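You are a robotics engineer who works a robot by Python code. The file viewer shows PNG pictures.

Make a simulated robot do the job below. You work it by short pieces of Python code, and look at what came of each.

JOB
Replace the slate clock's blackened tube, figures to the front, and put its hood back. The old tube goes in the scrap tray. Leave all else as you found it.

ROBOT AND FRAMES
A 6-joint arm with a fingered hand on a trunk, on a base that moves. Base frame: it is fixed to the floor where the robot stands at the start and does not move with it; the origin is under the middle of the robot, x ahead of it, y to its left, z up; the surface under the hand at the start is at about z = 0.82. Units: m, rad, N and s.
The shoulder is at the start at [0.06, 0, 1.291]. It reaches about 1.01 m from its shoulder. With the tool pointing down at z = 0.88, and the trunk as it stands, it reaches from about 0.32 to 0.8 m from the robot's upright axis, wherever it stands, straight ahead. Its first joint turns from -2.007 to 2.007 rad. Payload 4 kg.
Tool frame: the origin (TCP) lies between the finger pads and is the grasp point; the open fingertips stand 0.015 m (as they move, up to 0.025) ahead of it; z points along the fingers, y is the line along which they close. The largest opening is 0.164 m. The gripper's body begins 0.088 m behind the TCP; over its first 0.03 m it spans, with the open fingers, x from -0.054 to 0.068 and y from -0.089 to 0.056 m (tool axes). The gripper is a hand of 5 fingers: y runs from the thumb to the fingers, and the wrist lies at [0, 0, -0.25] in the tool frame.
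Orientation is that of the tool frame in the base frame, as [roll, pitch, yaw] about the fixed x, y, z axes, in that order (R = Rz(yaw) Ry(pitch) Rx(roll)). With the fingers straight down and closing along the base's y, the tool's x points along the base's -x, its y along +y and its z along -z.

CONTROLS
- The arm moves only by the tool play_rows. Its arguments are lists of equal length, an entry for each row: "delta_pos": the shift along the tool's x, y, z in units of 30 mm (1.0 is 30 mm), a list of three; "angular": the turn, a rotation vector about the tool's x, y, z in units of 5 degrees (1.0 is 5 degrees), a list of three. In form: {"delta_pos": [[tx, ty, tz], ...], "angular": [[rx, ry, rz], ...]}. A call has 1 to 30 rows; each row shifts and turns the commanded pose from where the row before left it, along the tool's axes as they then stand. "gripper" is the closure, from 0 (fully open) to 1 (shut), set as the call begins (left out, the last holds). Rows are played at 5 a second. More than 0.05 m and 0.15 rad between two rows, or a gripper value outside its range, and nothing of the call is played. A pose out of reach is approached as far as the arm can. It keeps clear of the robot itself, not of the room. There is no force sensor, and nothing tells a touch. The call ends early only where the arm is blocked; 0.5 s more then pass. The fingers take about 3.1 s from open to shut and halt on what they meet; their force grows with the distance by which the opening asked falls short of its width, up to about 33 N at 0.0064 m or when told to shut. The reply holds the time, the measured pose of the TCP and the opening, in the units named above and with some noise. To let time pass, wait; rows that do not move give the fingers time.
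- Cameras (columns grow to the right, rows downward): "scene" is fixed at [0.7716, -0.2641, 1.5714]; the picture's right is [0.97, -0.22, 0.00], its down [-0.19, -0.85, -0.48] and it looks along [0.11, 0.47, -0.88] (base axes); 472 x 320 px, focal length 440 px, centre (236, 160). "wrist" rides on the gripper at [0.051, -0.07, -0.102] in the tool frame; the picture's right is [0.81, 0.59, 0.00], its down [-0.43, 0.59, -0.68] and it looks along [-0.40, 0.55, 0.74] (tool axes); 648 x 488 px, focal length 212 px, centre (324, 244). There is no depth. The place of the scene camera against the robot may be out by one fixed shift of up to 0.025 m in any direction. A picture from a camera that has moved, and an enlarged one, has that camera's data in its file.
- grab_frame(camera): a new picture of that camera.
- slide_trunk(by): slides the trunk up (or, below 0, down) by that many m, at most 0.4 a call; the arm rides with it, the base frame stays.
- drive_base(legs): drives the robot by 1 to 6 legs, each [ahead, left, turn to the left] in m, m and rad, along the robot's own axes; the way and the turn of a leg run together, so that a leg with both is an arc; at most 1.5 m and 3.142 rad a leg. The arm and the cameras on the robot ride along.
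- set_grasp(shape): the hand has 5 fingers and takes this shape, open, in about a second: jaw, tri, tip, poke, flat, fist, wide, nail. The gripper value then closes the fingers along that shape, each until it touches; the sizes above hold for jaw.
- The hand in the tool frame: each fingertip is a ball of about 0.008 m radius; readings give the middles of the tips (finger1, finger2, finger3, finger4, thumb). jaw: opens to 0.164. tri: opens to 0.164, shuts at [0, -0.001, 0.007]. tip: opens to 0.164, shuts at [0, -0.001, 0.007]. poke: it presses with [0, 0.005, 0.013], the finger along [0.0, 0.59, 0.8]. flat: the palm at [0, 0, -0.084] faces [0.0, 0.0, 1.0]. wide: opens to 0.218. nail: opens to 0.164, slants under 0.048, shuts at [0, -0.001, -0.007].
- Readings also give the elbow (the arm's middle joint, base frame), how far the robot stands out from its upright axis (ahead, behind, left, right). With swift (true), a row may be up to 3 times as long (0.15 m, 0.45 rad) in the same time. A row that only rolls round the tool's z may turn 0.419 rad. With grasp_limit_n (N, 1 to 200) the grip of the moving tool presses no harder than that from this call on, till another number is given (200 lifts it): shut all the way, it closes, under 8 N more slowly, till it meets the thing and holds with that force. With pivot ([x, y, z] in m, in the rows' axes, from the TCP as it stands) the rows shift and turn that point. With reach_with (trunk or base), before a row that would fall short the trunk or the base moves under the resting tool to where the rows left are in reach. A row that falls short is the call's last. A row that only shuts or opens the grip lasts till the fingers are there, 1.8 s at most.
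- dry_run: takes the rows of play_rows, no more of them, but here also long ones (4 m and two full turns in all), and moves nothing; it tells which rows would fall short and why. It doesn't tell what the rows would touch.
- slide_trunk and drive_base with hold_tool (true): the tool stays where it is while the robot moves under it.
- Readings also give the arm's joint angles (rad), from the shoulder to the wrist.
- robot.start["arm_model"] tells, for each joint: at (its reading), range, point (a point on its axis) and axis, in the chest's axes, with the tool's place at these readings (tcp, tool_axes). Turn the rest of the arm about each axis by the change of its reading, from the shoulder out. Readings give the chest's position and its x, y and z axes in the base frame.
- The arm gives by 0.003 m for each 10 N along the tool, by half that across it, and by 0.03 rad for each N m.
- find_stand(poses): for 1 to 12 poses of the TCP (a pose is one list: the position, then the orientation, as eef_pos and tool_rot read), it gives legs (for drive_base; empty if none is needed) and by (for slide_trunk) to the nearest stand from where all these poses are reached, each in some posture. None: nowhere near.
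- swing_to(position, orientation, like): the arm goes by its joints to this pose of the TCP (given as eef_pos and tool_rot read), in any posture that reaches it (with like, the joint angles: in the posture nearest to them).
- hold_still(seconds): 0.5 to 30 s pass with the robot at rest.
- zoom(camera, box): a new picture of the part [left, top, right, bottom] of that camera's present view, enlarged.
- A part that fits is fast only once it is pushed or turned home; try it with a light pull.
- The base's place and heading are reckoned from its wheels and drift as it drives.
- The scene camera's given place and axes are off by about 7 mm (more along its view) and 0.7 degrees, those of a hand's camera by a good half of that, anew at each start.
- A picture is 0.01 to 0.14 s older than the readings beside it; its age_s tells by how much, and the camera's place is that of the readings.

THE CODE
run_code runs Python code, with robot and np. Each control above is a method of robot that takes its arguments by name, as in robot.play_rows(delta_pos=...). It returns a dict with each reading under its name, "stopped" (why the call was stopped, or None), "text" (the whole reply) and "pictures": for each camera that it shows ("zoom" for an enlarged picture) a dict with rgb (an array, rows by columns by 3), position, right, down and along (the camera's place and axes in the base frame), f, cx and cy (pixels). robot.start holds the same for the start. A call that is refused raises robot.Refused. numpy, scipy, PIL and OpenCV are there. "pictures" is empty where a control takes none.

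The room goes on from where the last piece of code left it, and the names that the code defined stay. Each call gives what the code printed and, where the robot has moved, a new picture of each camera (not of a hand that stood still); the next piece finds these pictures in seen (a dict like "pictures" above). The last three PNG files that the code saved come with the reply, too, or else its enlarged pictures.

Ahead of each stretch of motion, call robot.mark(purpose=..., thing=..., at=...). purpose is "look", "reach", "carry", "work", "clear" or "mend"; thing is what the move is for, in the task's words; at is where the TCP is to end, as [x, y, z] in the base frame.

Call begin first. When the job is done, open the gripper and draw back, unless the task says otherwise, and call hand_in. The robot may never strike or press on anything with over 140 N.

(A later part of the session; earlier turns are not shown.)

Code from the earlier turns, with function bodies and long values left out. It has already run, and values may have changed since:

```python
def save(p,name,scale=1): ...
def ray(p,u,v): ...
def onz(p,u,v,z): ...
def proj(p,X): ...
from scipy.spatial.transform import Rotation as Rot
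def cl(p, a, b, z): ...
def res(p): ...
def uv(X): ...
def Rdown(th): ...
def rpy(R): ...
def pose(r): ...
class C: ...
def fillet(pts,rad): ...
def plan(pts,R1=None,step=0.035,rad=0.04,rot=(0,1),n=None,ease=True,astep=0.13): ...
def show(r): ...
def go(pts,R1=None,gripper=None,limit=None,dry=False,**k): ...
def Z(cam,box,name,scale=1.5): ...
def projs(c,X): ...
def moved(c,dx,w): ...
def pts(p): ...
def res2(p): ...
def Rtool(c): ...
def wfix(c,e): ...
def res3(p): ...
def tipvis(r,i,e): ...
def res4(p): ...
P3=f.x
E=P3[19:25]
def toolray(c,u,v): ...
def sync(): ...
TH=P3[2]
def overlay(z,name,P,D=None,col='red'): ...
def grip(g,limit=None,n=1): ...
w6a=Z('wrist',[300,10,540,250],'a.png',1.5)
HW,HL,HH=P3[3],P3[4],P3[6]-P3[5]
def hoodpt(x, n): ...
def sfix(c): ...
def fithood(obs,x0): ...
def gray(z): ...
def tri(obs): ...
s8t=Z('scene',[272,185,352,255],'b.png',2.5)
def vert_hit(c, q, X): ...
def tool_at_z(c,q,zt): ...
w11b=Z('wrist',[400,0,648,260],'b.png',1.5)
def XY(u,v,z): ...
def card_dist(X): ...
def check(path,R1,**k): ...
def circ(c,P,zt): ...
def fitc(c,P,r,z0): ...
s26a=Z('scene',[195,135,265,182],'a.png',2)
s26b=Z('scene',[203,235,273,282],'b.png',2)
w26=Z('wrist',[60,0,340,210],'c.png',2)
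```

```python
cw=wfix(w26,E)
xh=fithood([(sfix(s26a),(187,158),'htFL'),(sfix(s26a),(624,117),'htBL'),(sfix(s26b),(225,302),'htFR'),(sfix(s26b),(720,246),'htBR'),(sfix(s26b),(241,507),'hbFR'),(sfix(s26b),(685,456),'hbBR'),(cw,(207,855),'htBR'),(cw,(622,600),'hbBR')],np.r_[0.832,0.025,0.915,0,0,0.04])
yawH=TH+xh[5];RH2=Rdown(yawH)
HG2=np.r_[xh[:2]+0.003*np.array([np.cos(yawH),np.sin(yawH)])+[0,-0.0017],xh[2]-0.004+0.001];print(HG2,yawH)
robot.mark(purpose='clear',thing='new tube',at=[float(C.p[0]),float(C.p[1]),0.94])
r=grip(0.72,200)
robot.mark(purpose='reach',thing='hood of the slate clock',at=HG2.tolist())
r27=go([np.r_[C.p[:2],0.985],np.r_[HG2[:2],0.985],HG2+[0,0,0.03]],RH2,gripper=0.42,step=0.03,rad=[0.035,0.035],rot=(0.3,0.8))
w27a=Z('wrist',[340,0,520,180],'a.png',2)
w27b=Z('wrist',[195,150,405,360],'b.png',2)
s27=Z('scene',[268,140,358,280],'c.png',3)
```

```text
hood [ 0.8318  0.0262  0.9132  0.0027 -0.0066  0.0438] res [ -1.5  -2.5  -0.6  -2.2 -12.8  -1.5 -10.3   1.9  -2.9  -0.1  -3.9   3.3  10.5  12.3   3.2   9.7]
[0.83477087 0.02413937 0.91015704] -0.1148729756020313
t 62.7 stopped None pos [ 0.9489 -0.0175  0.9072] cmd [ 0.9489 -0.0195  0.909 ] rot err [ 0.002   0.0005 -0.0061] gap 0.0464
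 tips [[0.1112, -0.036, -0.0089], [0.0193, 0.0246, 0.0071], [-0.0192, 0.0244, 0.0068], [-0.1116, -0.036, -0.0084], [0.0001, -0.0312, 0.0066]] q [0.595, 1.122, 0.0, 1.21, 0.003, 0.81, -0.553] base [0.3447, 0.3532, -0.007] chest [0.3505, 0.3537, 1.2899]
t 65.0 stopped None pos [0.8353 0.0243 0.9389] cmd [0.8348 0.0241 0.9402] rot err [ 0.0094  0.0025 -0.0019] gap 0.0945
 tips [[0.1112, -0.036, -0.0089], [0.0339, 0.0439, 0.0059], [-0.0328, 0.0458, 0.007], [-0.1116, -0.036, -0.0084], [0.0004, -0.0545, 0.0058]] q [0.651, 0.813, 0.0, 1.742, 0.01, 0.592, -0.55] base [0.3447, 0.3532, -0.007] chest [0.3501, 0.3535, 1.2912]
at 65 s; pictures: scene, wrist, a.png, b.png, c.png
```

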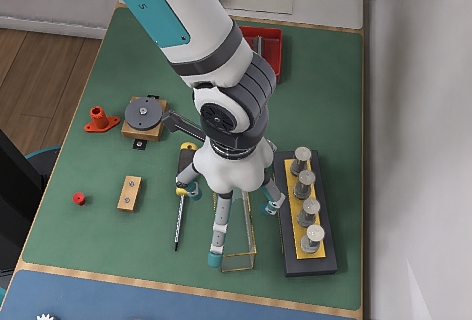

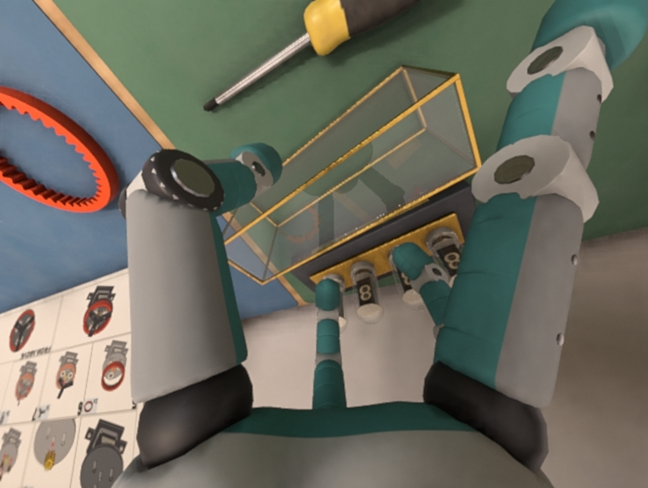

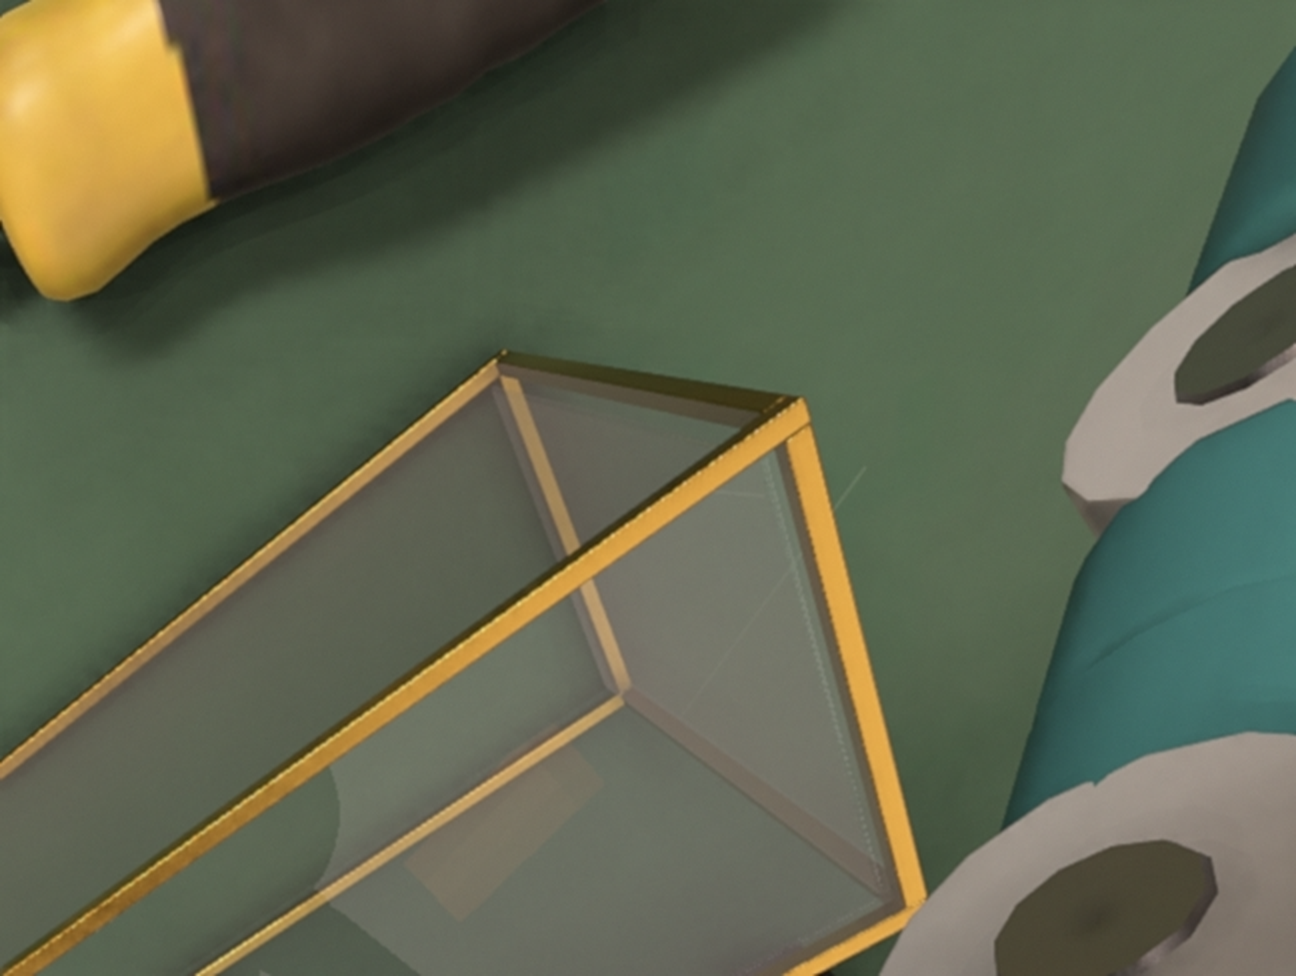

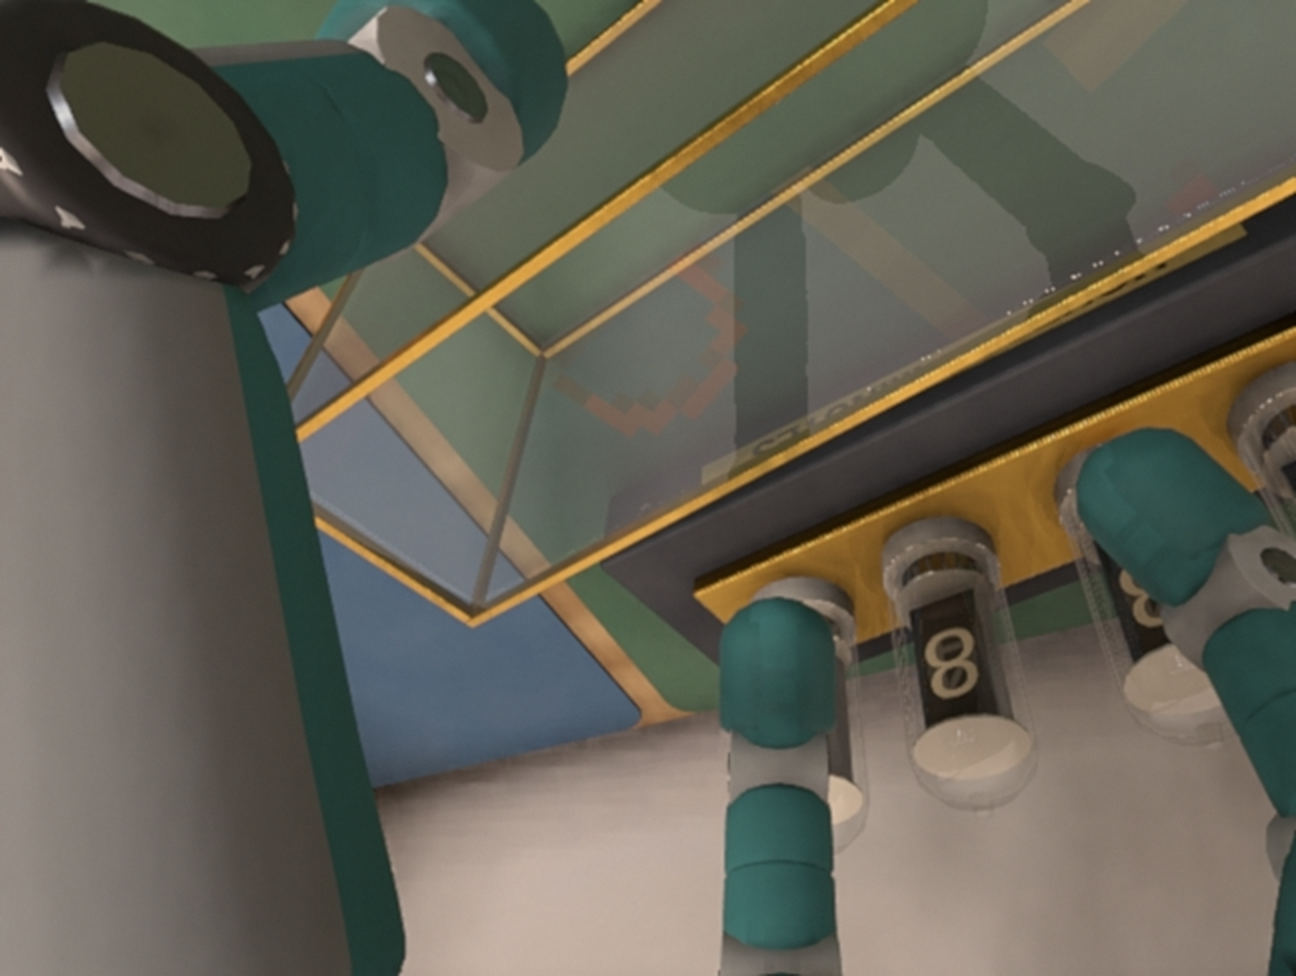

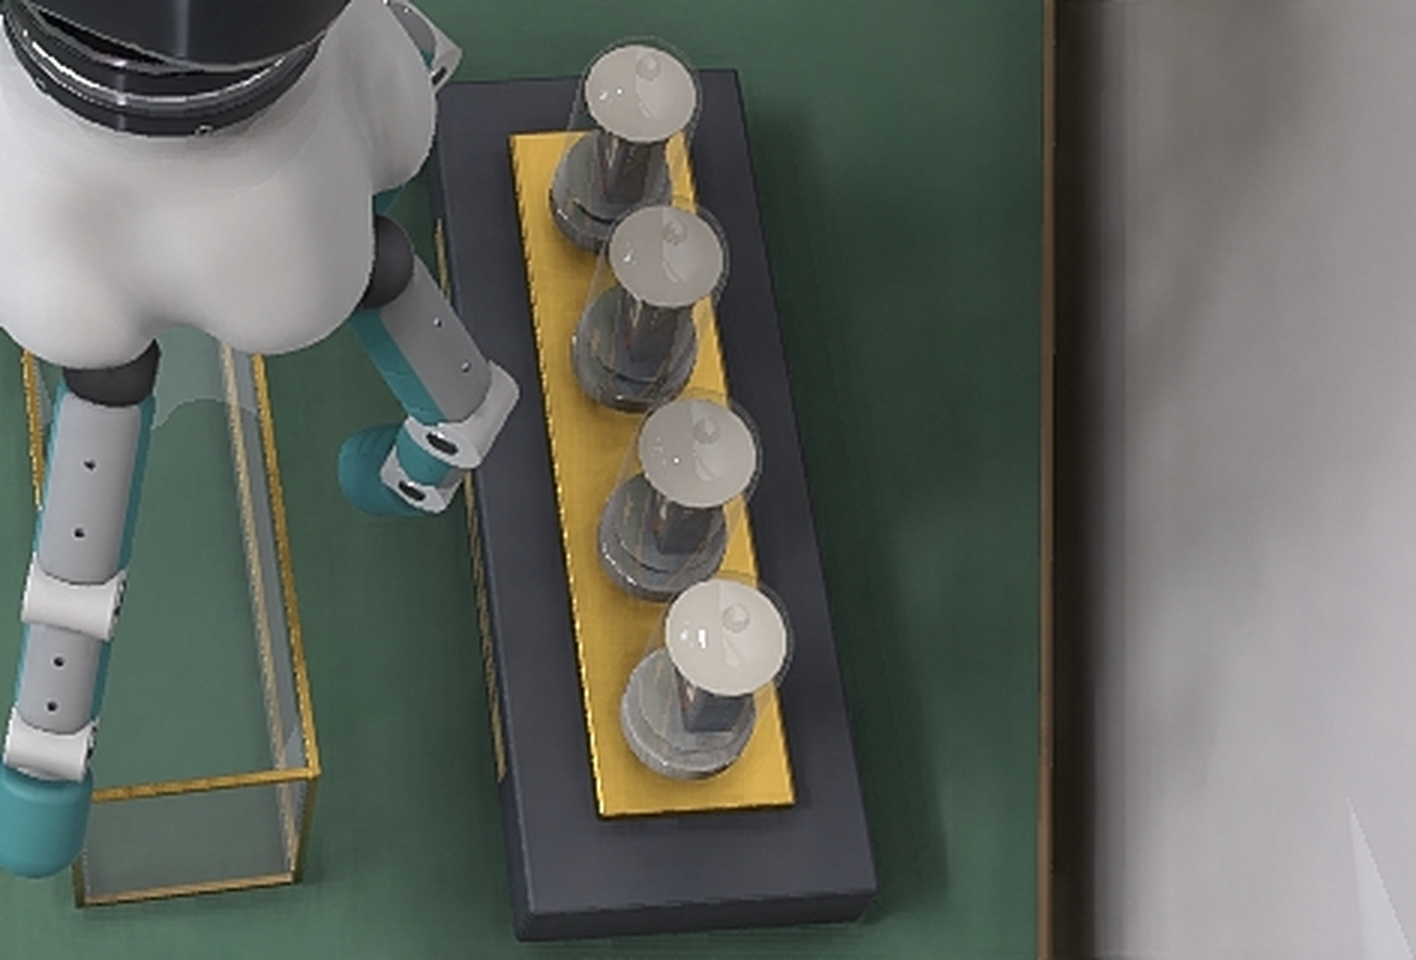

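```python
ca,cb=wfix(w27a,E),wfix(w27b,E)
xh2=fithood([(ca,(504,349),'hbFL'),(ca,(804,396),'htFL'),(ca,(930,918),'htBL'),(ca,(626,696),'hbBL'),(cb,(472,628),'htBR'),(cb,(543,358),'hbBR')],xh)
print('new tip',onz(sfix(s27),708/3,426/3,0.9355).round(4),'old tip',onz(sfix(s8t),603/2.5,192/2.5,0.9355).round(4))
def ab(X): d=X[:2]-P3[:2];return np.array([d@[np.cos(TH),np.sin(TH)],d@[-np.sin(TH),np.cos(TH)]]).round(4)
pl=tri([(sfix(s27),(510,135)),(wfix(w6a,E),(376,186)),(wfix(w11b,E),(542,224))]);print('plate FL',pl,ab(pl))
pr=tri([(sfix(s27),(600,815)),(cb,(696,594))]);print('plate FR',pr,ab(pr))
for q in [(510,135),(600,815),(795,803)]: print(ab(onz(sfix(s27),q[0]/3,q[1]/3,0.8595)))
for q in [(522,912),(877,889),(738,69)]: print('base',ab(onz(sfix(s27),q[0]/3,q[1]/3,0.8533)))
print(r27['eef_pos'])
```

```text
hood [ 0.8315  0.0262  0.9134 -0.001  -0.0028  0.0456] res [-2.   1.2  0.4  1.9 -0.4 -2.7  4.2 -1.3 -1.9  0.8 -1.  -0.6]
new tip [ 0.9514 -0.0205  0.9355] old tip [ 0.9518 -0.02    0.9355]
plate FL [0.94744806 0.10035934 0.8559543 ] [-0.0233  0.0928]
plate FR [ 0.91857212 -0.0813256   0.85868624] [-0.0231 -0.0912]
[-0.0236  0.0916]
[-0.0235 -0.0916]
[ 0.023  -0.0916]
base [-0.0437 -0.1117]
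base [ 0.0404 -0.1115]
base [0.0415 0.1115]
[0.8353, 0.0243, 0.9389]
at 65 s; pictures: none, as the robot has not moved
```

```python
HG2=C.p+np.array([-0.0008,0.0016,0]);HG2[2]=0.9107
RH2=Rdown(yawH+0.003)
r28=go([HG2],RH2,step=0.012)
r29=grip(1.0,9)
w29a=Z('wrist',[340,0,520,180],'a.png',2)
w29b=Z('wrist',[195,150,405,360],'b.png',2)
```

```text
t 66.2 stopped None pos [0.8341 0.0277 0.9086] cmd [0.834  0.0257 0.9107] rot err [ 0.0095  0.0035 -0.0049] gap 0.0945
 tips [[0.1112, -0.036, -0.0089], [0.0339, 0.0439, 0.0059], [-0.0328, 0.0458, 0.007], [-0.1116, -0.036, -0.0084], [0.0004, -0.0545, 0.0058]] q [0.648, 0.876, 0.0, 1.726, 0.01, 0.545, -0.546] base [0.3447, 0.3532, -0.007] chest [0.3502, 0.3535, 1.2911]
t 68.5 stopped None pos [0.8339 0.0274 0.9086] cmd [0.834  0.0257 0.9107] rot err [ 0.0056  0.005  -0.0049] gap 0.0586
 tips [[0.1023, -0.0325, -0.0009], [0.0221, 0.0311, 0.0064], [-0.0213, 0.0311, 0.0072], [-0.1048, -0.0347, -0.0037], [0.0, -0.0347, 0.0061]] q [0.648, 0.876, 0.0, 1.728, 0.005, 0.543, -0.543] base [0.3447, 0.3532, -0.007] chest [0.3501, 0.3535, 1.2911]
at 68 s; pictures: scene, wrist, a.png, b.png
```

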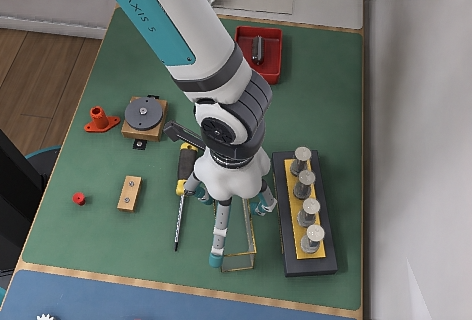

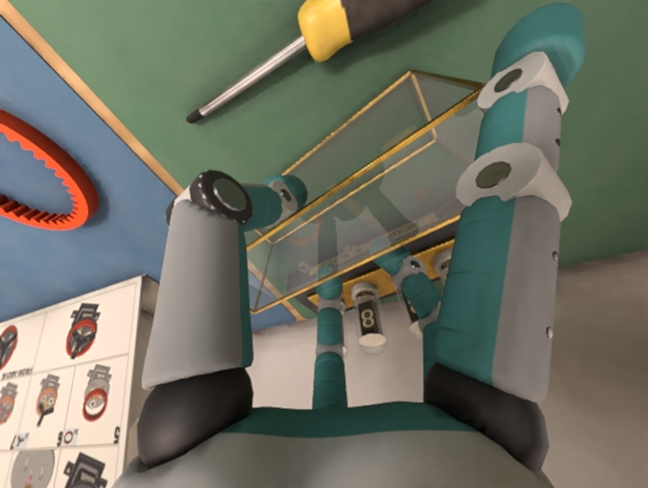

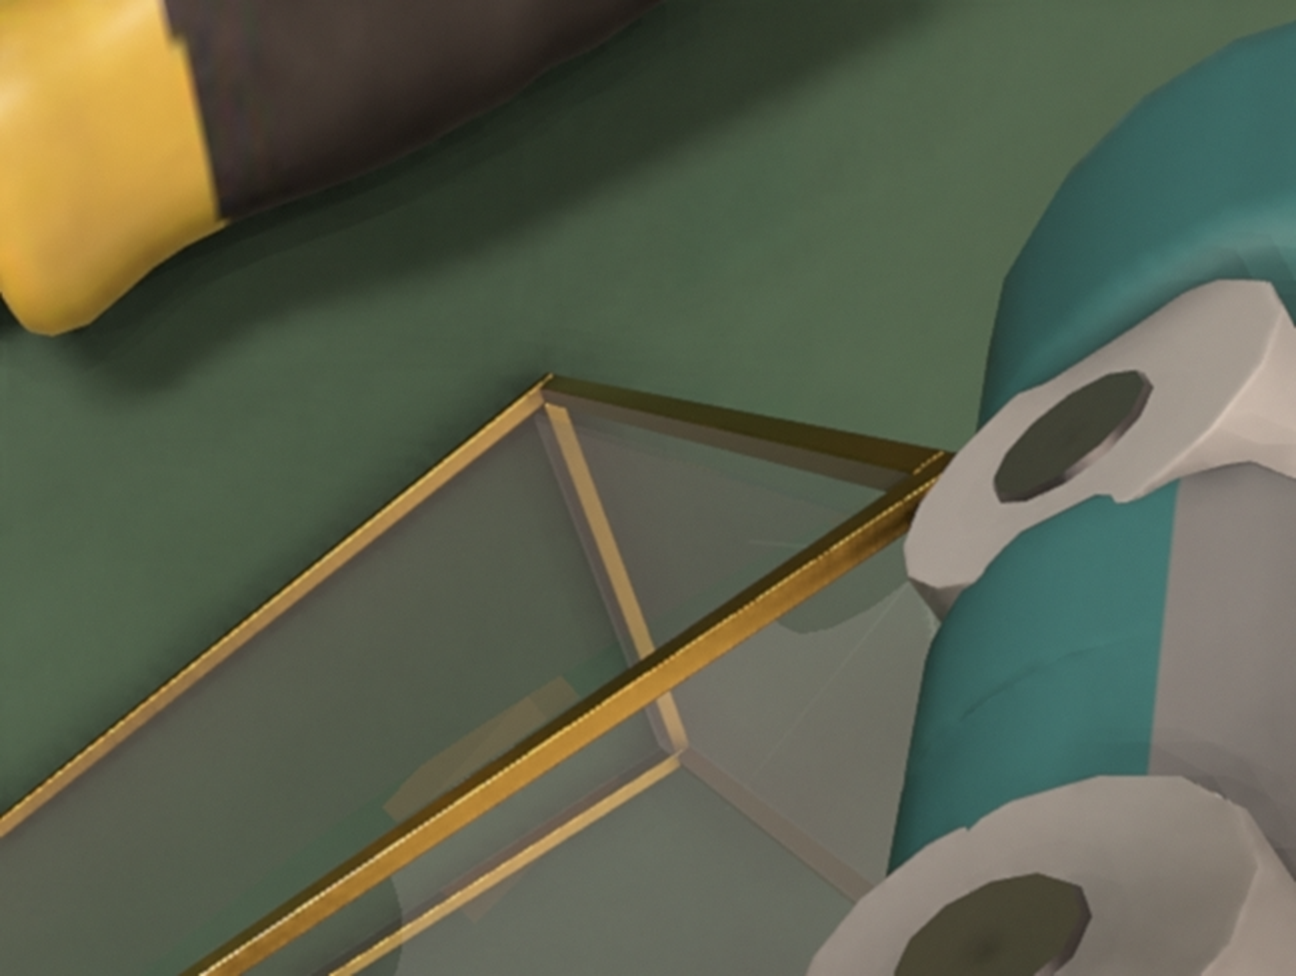

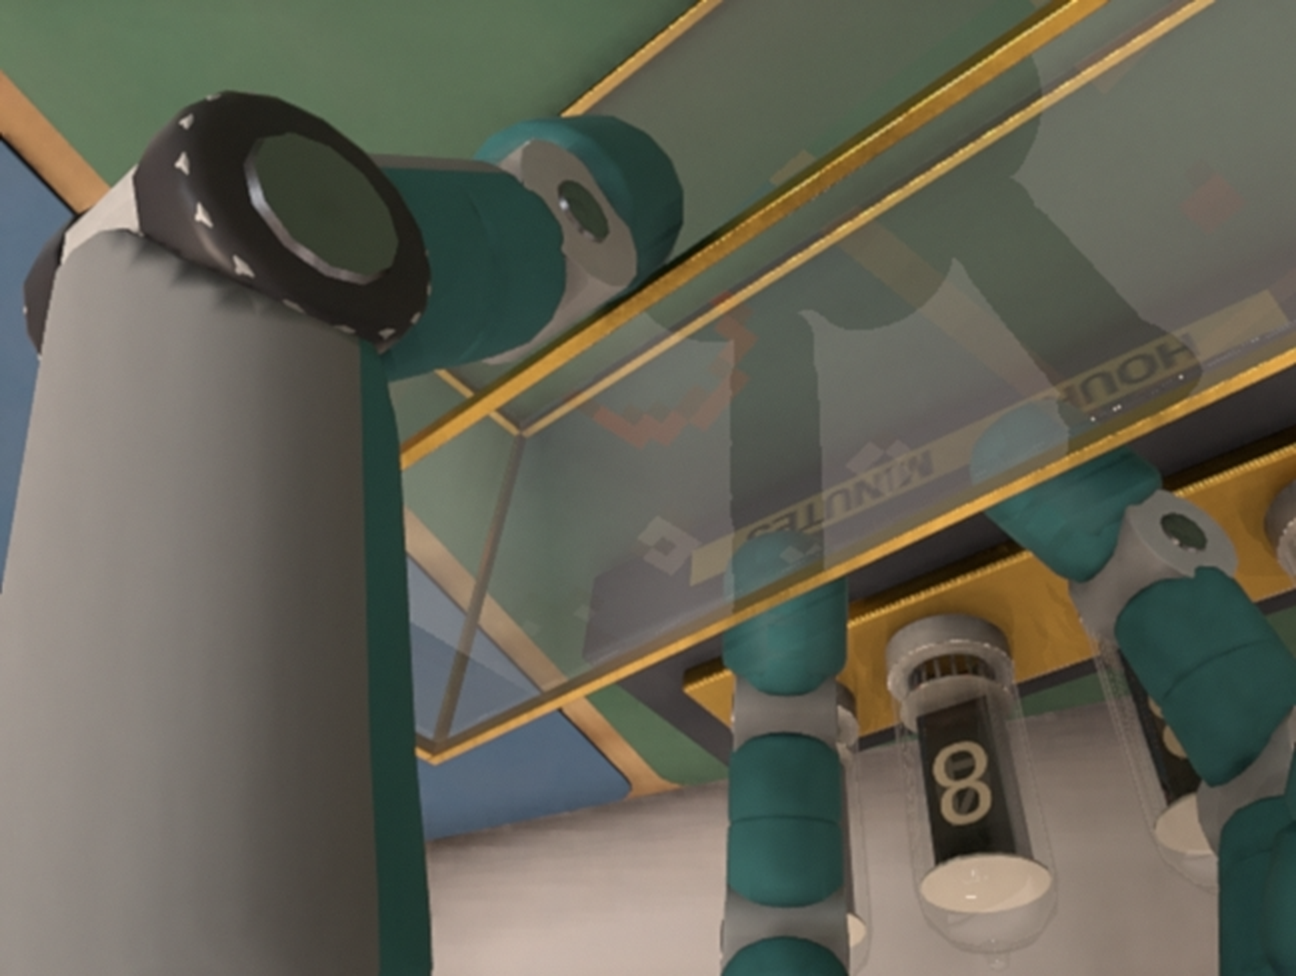

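```python
robot.mark(purpose='carry',thing='hood of the slate clock',at=[0.9595,0.0044,0.942])
r30=go([C.p+[0,0,0.015]],n=6)
w30a=Z('wrist',[340,0,520,180],'a.png',2)
w30b=Z('wrist',[195,150,405,360],'b.png',2)
s30=Z('scene',[203,235,273,282],'c.png',2)
```

```text
t 70.1 stopped None pos [0.8335 0.0276 0.9235] cmd [0.834  0.0257 0.9257] rot err [ 0.0095  0.0035 -0.0049] gap 0.0582
 tips [[0.1009, -0.0331, -0.0009], [0.0218, 0.0301, 0.0066], [-0.0221, 0.0311, 0.0076], [-0.1031, -0.0334, -0.0018], [0.0004, -0.036, 0.006]] q [0.649, 0.843, 0.0, 1.742, 0.01, 0.564, -0.548] base [0.3447, 0.3532, -0.007] chest [0.3502, 0.3534, 1.2911]
at 70 s; pictures: scene, wrist, a.png, b.png, c.png
```

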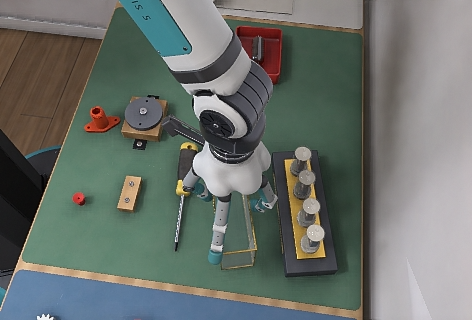

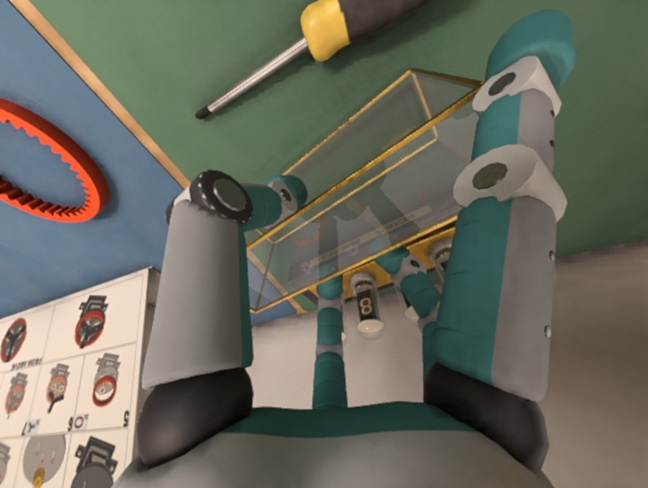

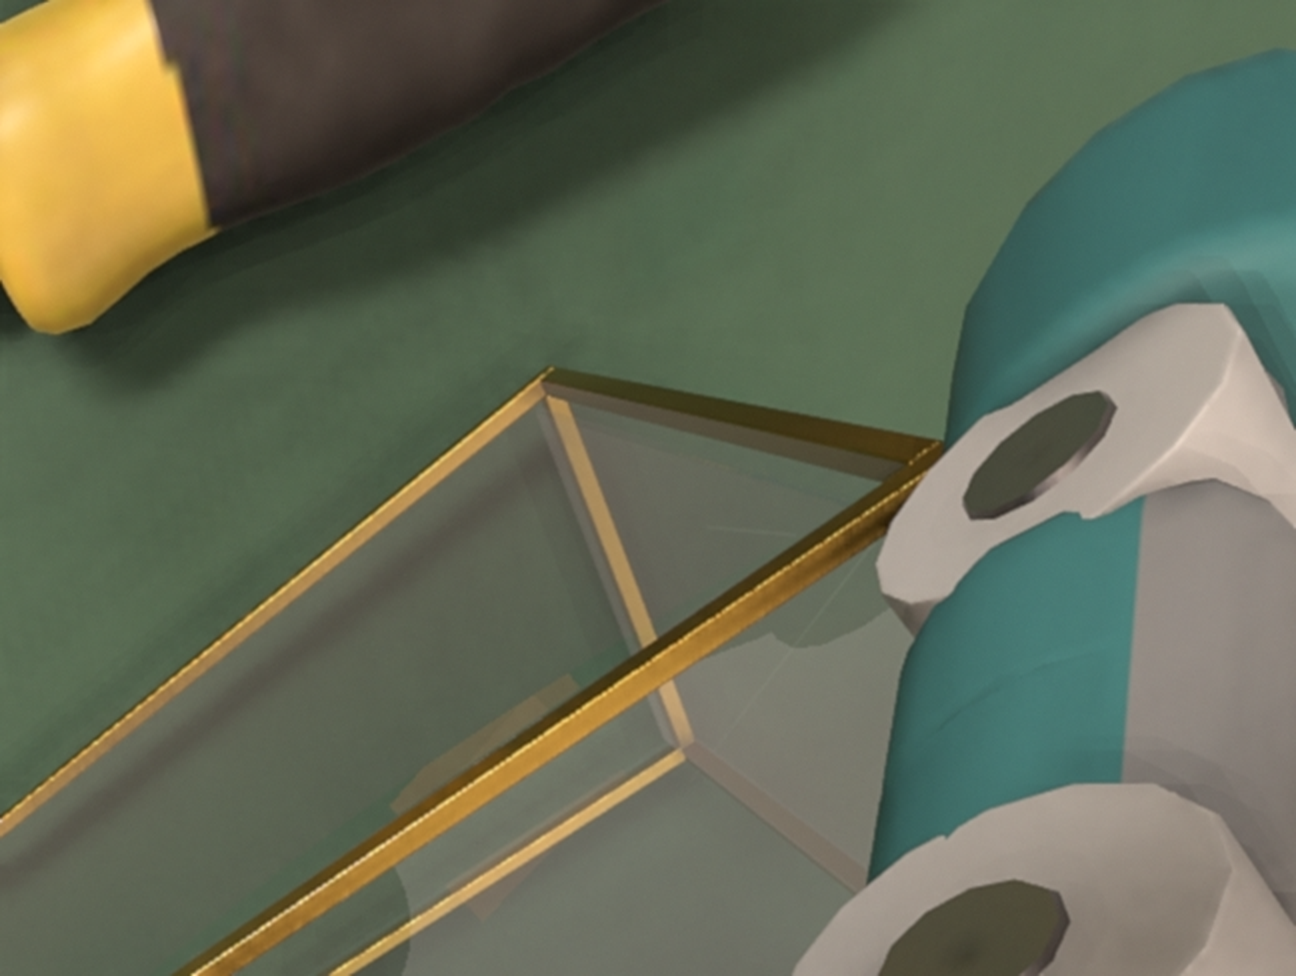

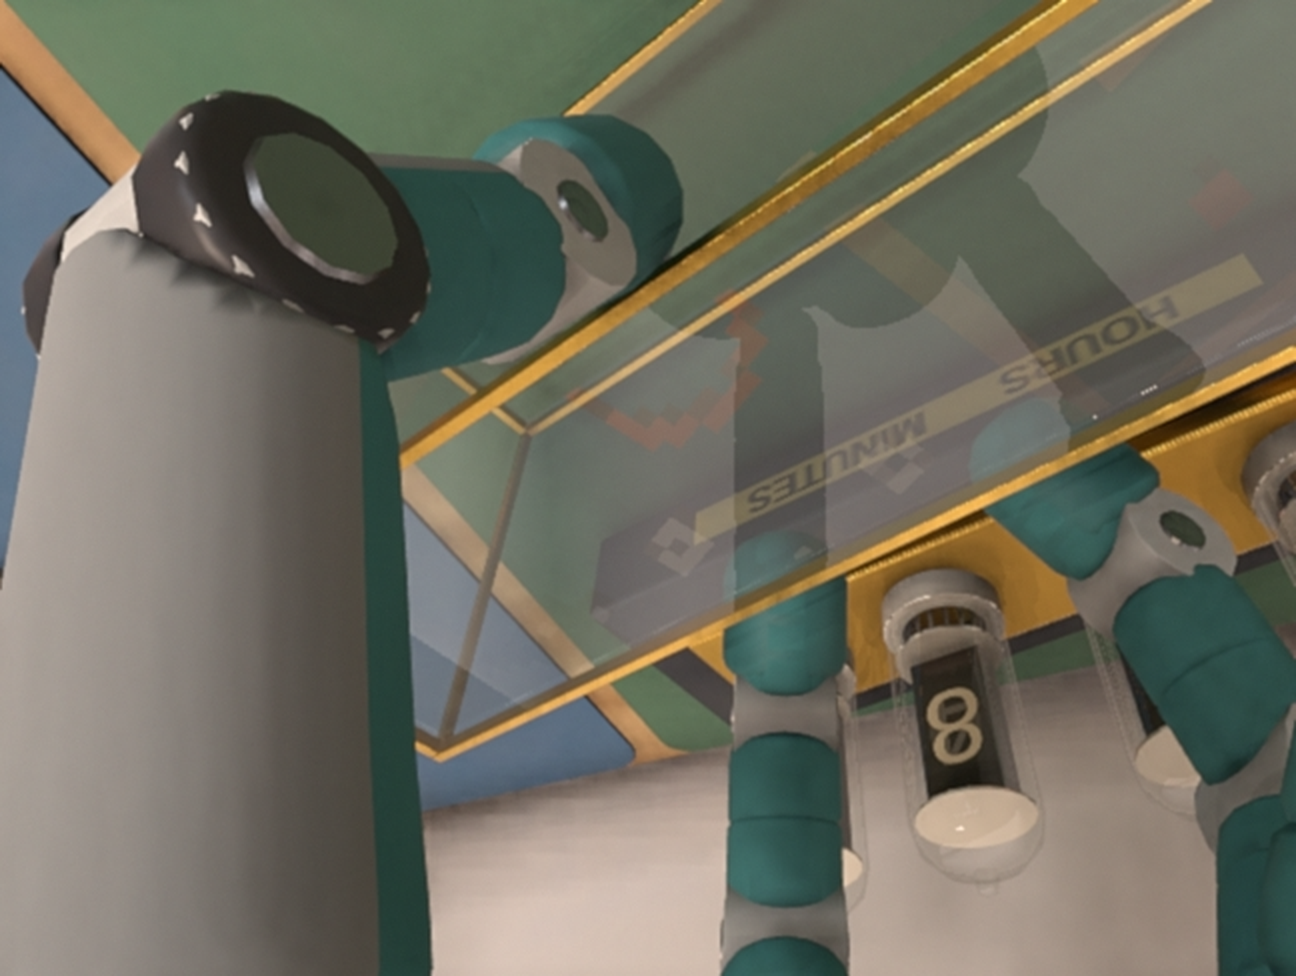

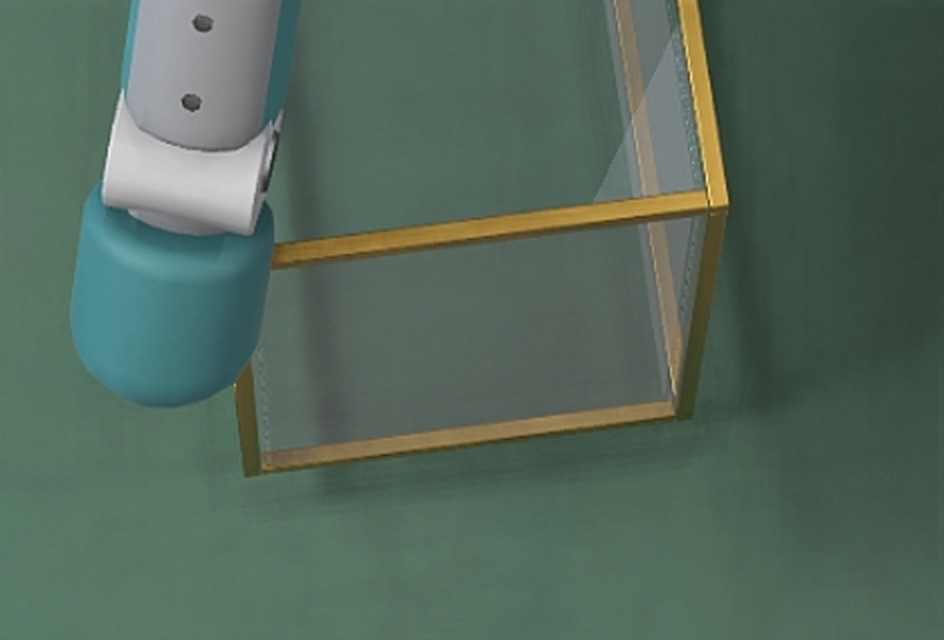

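```python
ca,cb=wfix(w30a,E),wfix(w30b,E)
xh3=fithood([(ca,(552,366),'hbFL'),(ca,(689,752),'hbBL'),(cb,(439,763),'htBR'),(cb,(528,436),'hbBR'),(sfix(s30),(728,208),'htBR'),(sfix(s30),(691,419),'hbBR'),(sfix(s30),(245,477),'hbFR')],xh2+[0,0,0.015,0,0,0])
dyaw=-xh3[5];Rz=Rot.from_euler('z',dyaw).as_matrix()
hb=xh3[:3]+Rot.from_rotvec(xh3[3:6]).apply([0,0,-HH])
rel=Rz@(hb-C.p);print('bottom centre from commanded TCP',rel)
RH3=Rz@C.R
HT=np.r_[P3[:2],0.8533]-rel;print(HT)
robot.mark(purpose='carry',thing='hood of the slate clock',at=HT.tolist())
top=HT[2]+0.112
r31=go([np.r_[C.p[:2],top],np.r_[HT[:2],top],HT+[0,0,0.092]],RH3,step=0.024,rad=[0.05,0.015],rot=(0.2,0.8))
w31a=Z('wrist',[340,0,520,180],'a.png',2)
w31b=Z('wrist',[195,150,405,360],'b.png',2)
s31=Z('scene',[280,205,370,270],'c.png',2)
```

```text
hood [ 0.8314  0.0262  0.927   0.0142 -0.0028  0.0636] res [-2.8  2.4  3.2 -1.8 -0.6  0.5 -1.4 -2.5  0.3 -0.1  1.3  0.2 -1.2 -1.3]
bottom centre from commanded TCP [-0.00218912  0.00190715 -0.09068087]
[0.9579439  0.00312986 0.94398087]
t 73.1 stopped None pos [0.958  0.0043 1.0343] cmd [0.9579 0.0031 1.036 ] rot err [ 0.007  -0.0006 -0.0013] gap 0.0579
 tips [[0.1009, -0.0331, -0.0009], [0.0218, 0.0301, 0.0067], [-0.0221, 0.0311, 0.0076], [-0.0942, -0.0328, 0.0022], [-0.0007, -0.0357, 0.0076]] q [0.56, 0.881, 0.0, 1.3, 0.009, 0.96, -0.394] base [0.3447, 0.3532, -0.007] chest [0.3505, 0.3525, 1.2903]
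at 73 s; pictures: scene, wrist, a.png, b.png, c.png
```

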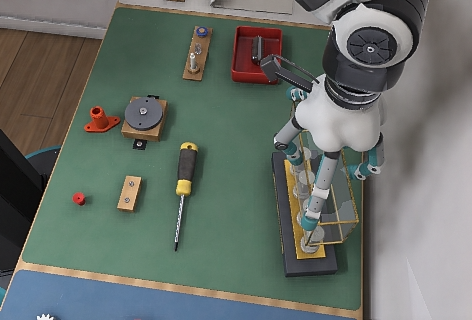

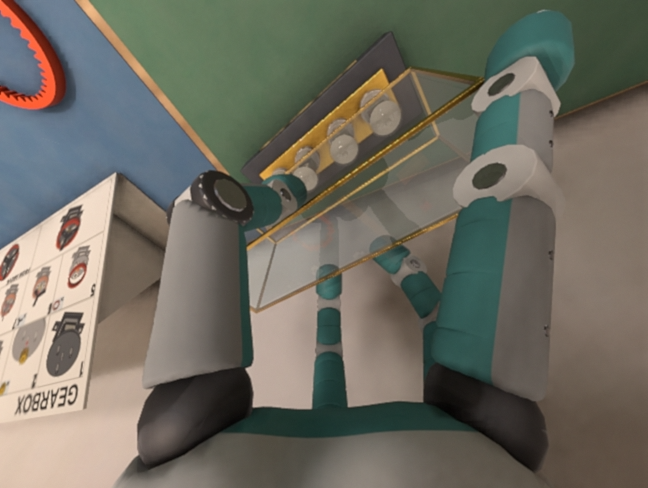

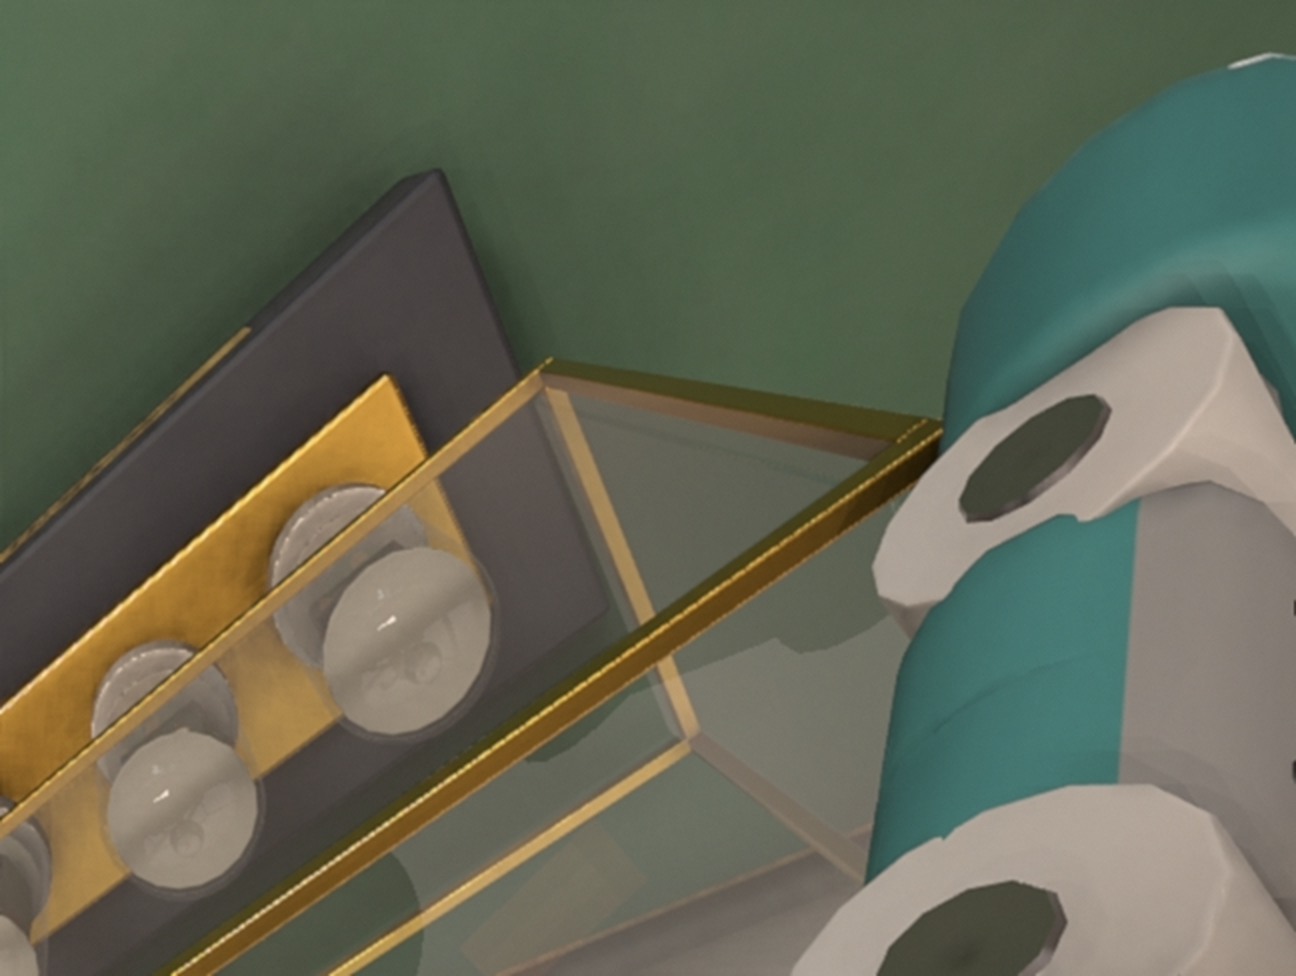

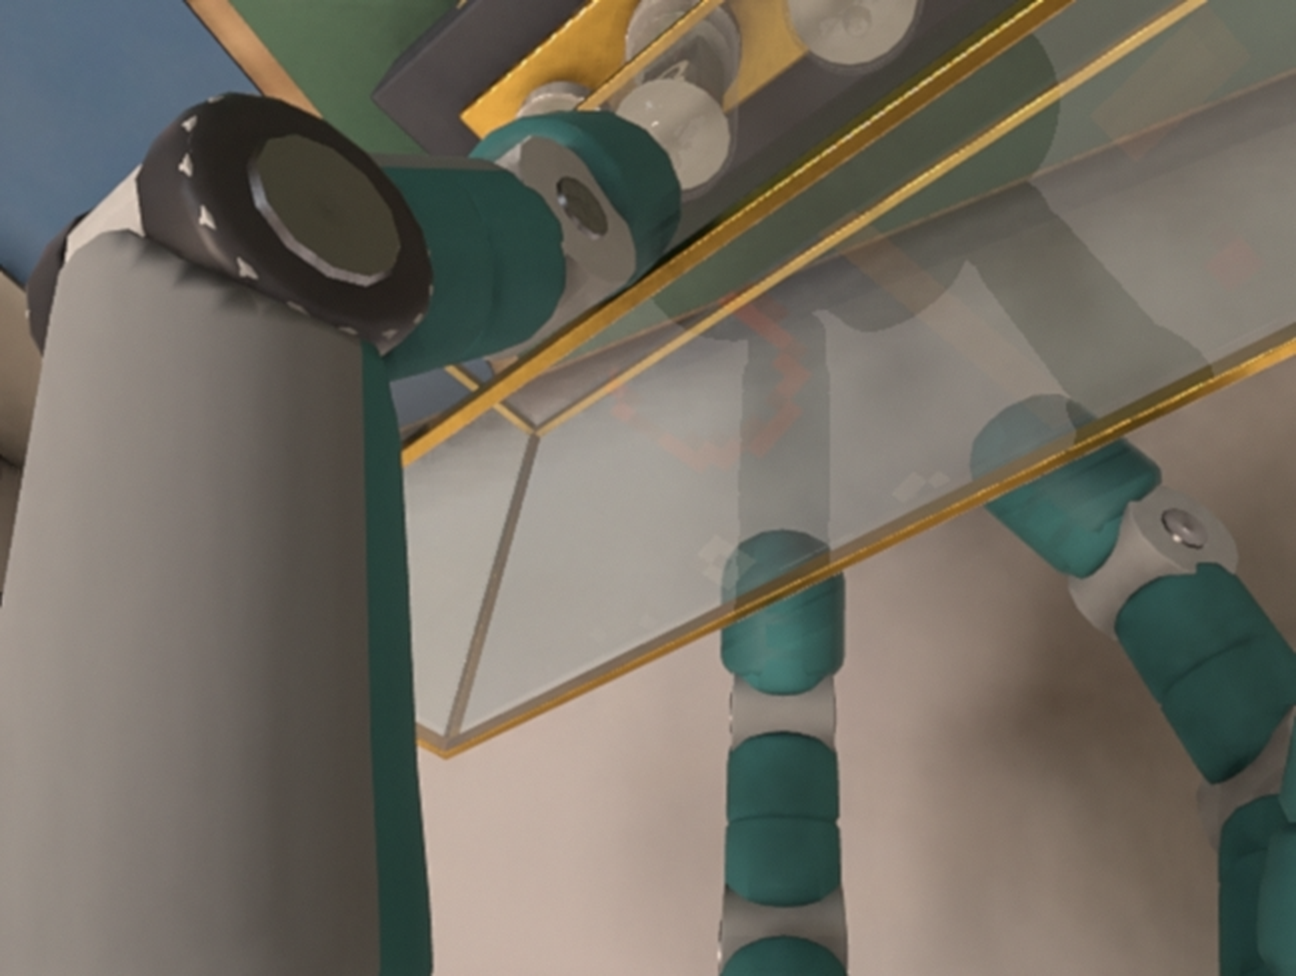

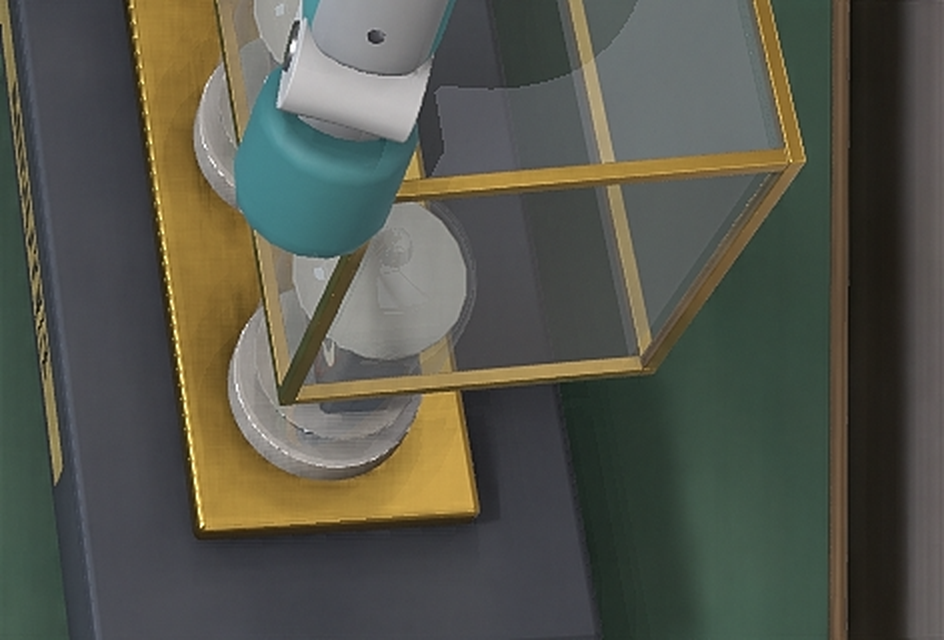

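```python
ca,cb=wfix(w31a,E),wfix(w31b,E)
xh4=fithood([(ca,(552,356),'hbFL'),(ca,(695,741),'hbBL'),(cb,(446,760),'htBR'),(cb,(538,436),'hbBR'),(sfix(s31),(806,163),'htBR'),(sfix(s31),(655,373),'hbBR'),(sfix(s31),(279,406),'hbFR')],np.r_[P3[:2],1.037,0,0,0])
for n in('hbFL','hbBL','hbFR','hbBR'): X=hoodpt(xh4,n);print(n,ab(X),X[2].round(4))
print('plate FL seen',ab(onz(ca,389/2,374/2,0.859)),'FR',ab(onz(cb,461/2,118/2,0.859)))
```

```text
hood [ 0.9565  0.003   1.0378  0.0199 -0.0154  0.0255] res [-5.5  3.1  5.4 -0.5  3.7  2.8  1.3 -0.6 -1.9  1.  -2.7 -1.  -1.2 -0.7]
hbFL [-0.0282  0.0958] 0.9476
hbBL [0.0275 0.0972] 0.9483
hbFR [-0.0232 -0.0969] 0.9434
hbBR [ 0.0324 -0.0955] 0.9441
plate FL seen [-0.0234  0.0921] FR [-0.0228 -0.0902]
at 73 s; pictures: none, as the robot has not moved
```

```python
def correct(x,zb,k=(0.8,0.7,1.0),kp=1.0):
    hb=x[:3]+Rot.from_rotvec(x[3:6]).apply([0,0,-HH])
    Rc=Rot.from_rotvec(-x[3:6]*np.array(k)).as_matrix()
    goal=np.r_[hb[:2]+kp*(P3[:2]-hb[:2]),zb]
    return goal-Rc@(hb-C.p),Rc@C.R
p,R=correct(xh4,0.8640);print(p)
r32=go([p+[0,0,0.055],p],R,step=0.016,rad=0.02,rot=(0,0.35))
w32a=Z('wrist',[370,35,470,135],'a.png',2)
w32b=Z('wrist',[215,150,345,250],'b.png',2)
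s32=Z('scene',[280,228,350,275],'c.png',2)
```

```text
[0.95676326 0.004705   0.95412911]
t 75.0 stopped None pos [0.9558 0.0045 0.9523] cmd [0.9568 0.0047 0.9541] rot err [0.0056 0.004  0.0041] gap 0.0579
 tips [[0.1009, -0.0331, -0.0009], [0.0218, 0.0301, 0.0067], [-0.0221, 0.0311, 0.0076], [-0.0942, -0.0328, 0.0022], [-0.0007, -0.0357, 0.0076]] q [0.553, 1.018, 0.0, 1.279, -0.021, 0.85, -0.347] base [0.3447, 0.3532, -0.007] chest [0.3504, 0.3525, 1.2903]
at 75 s; pictures: scene, wrist, a.png, b.png, c.png
```

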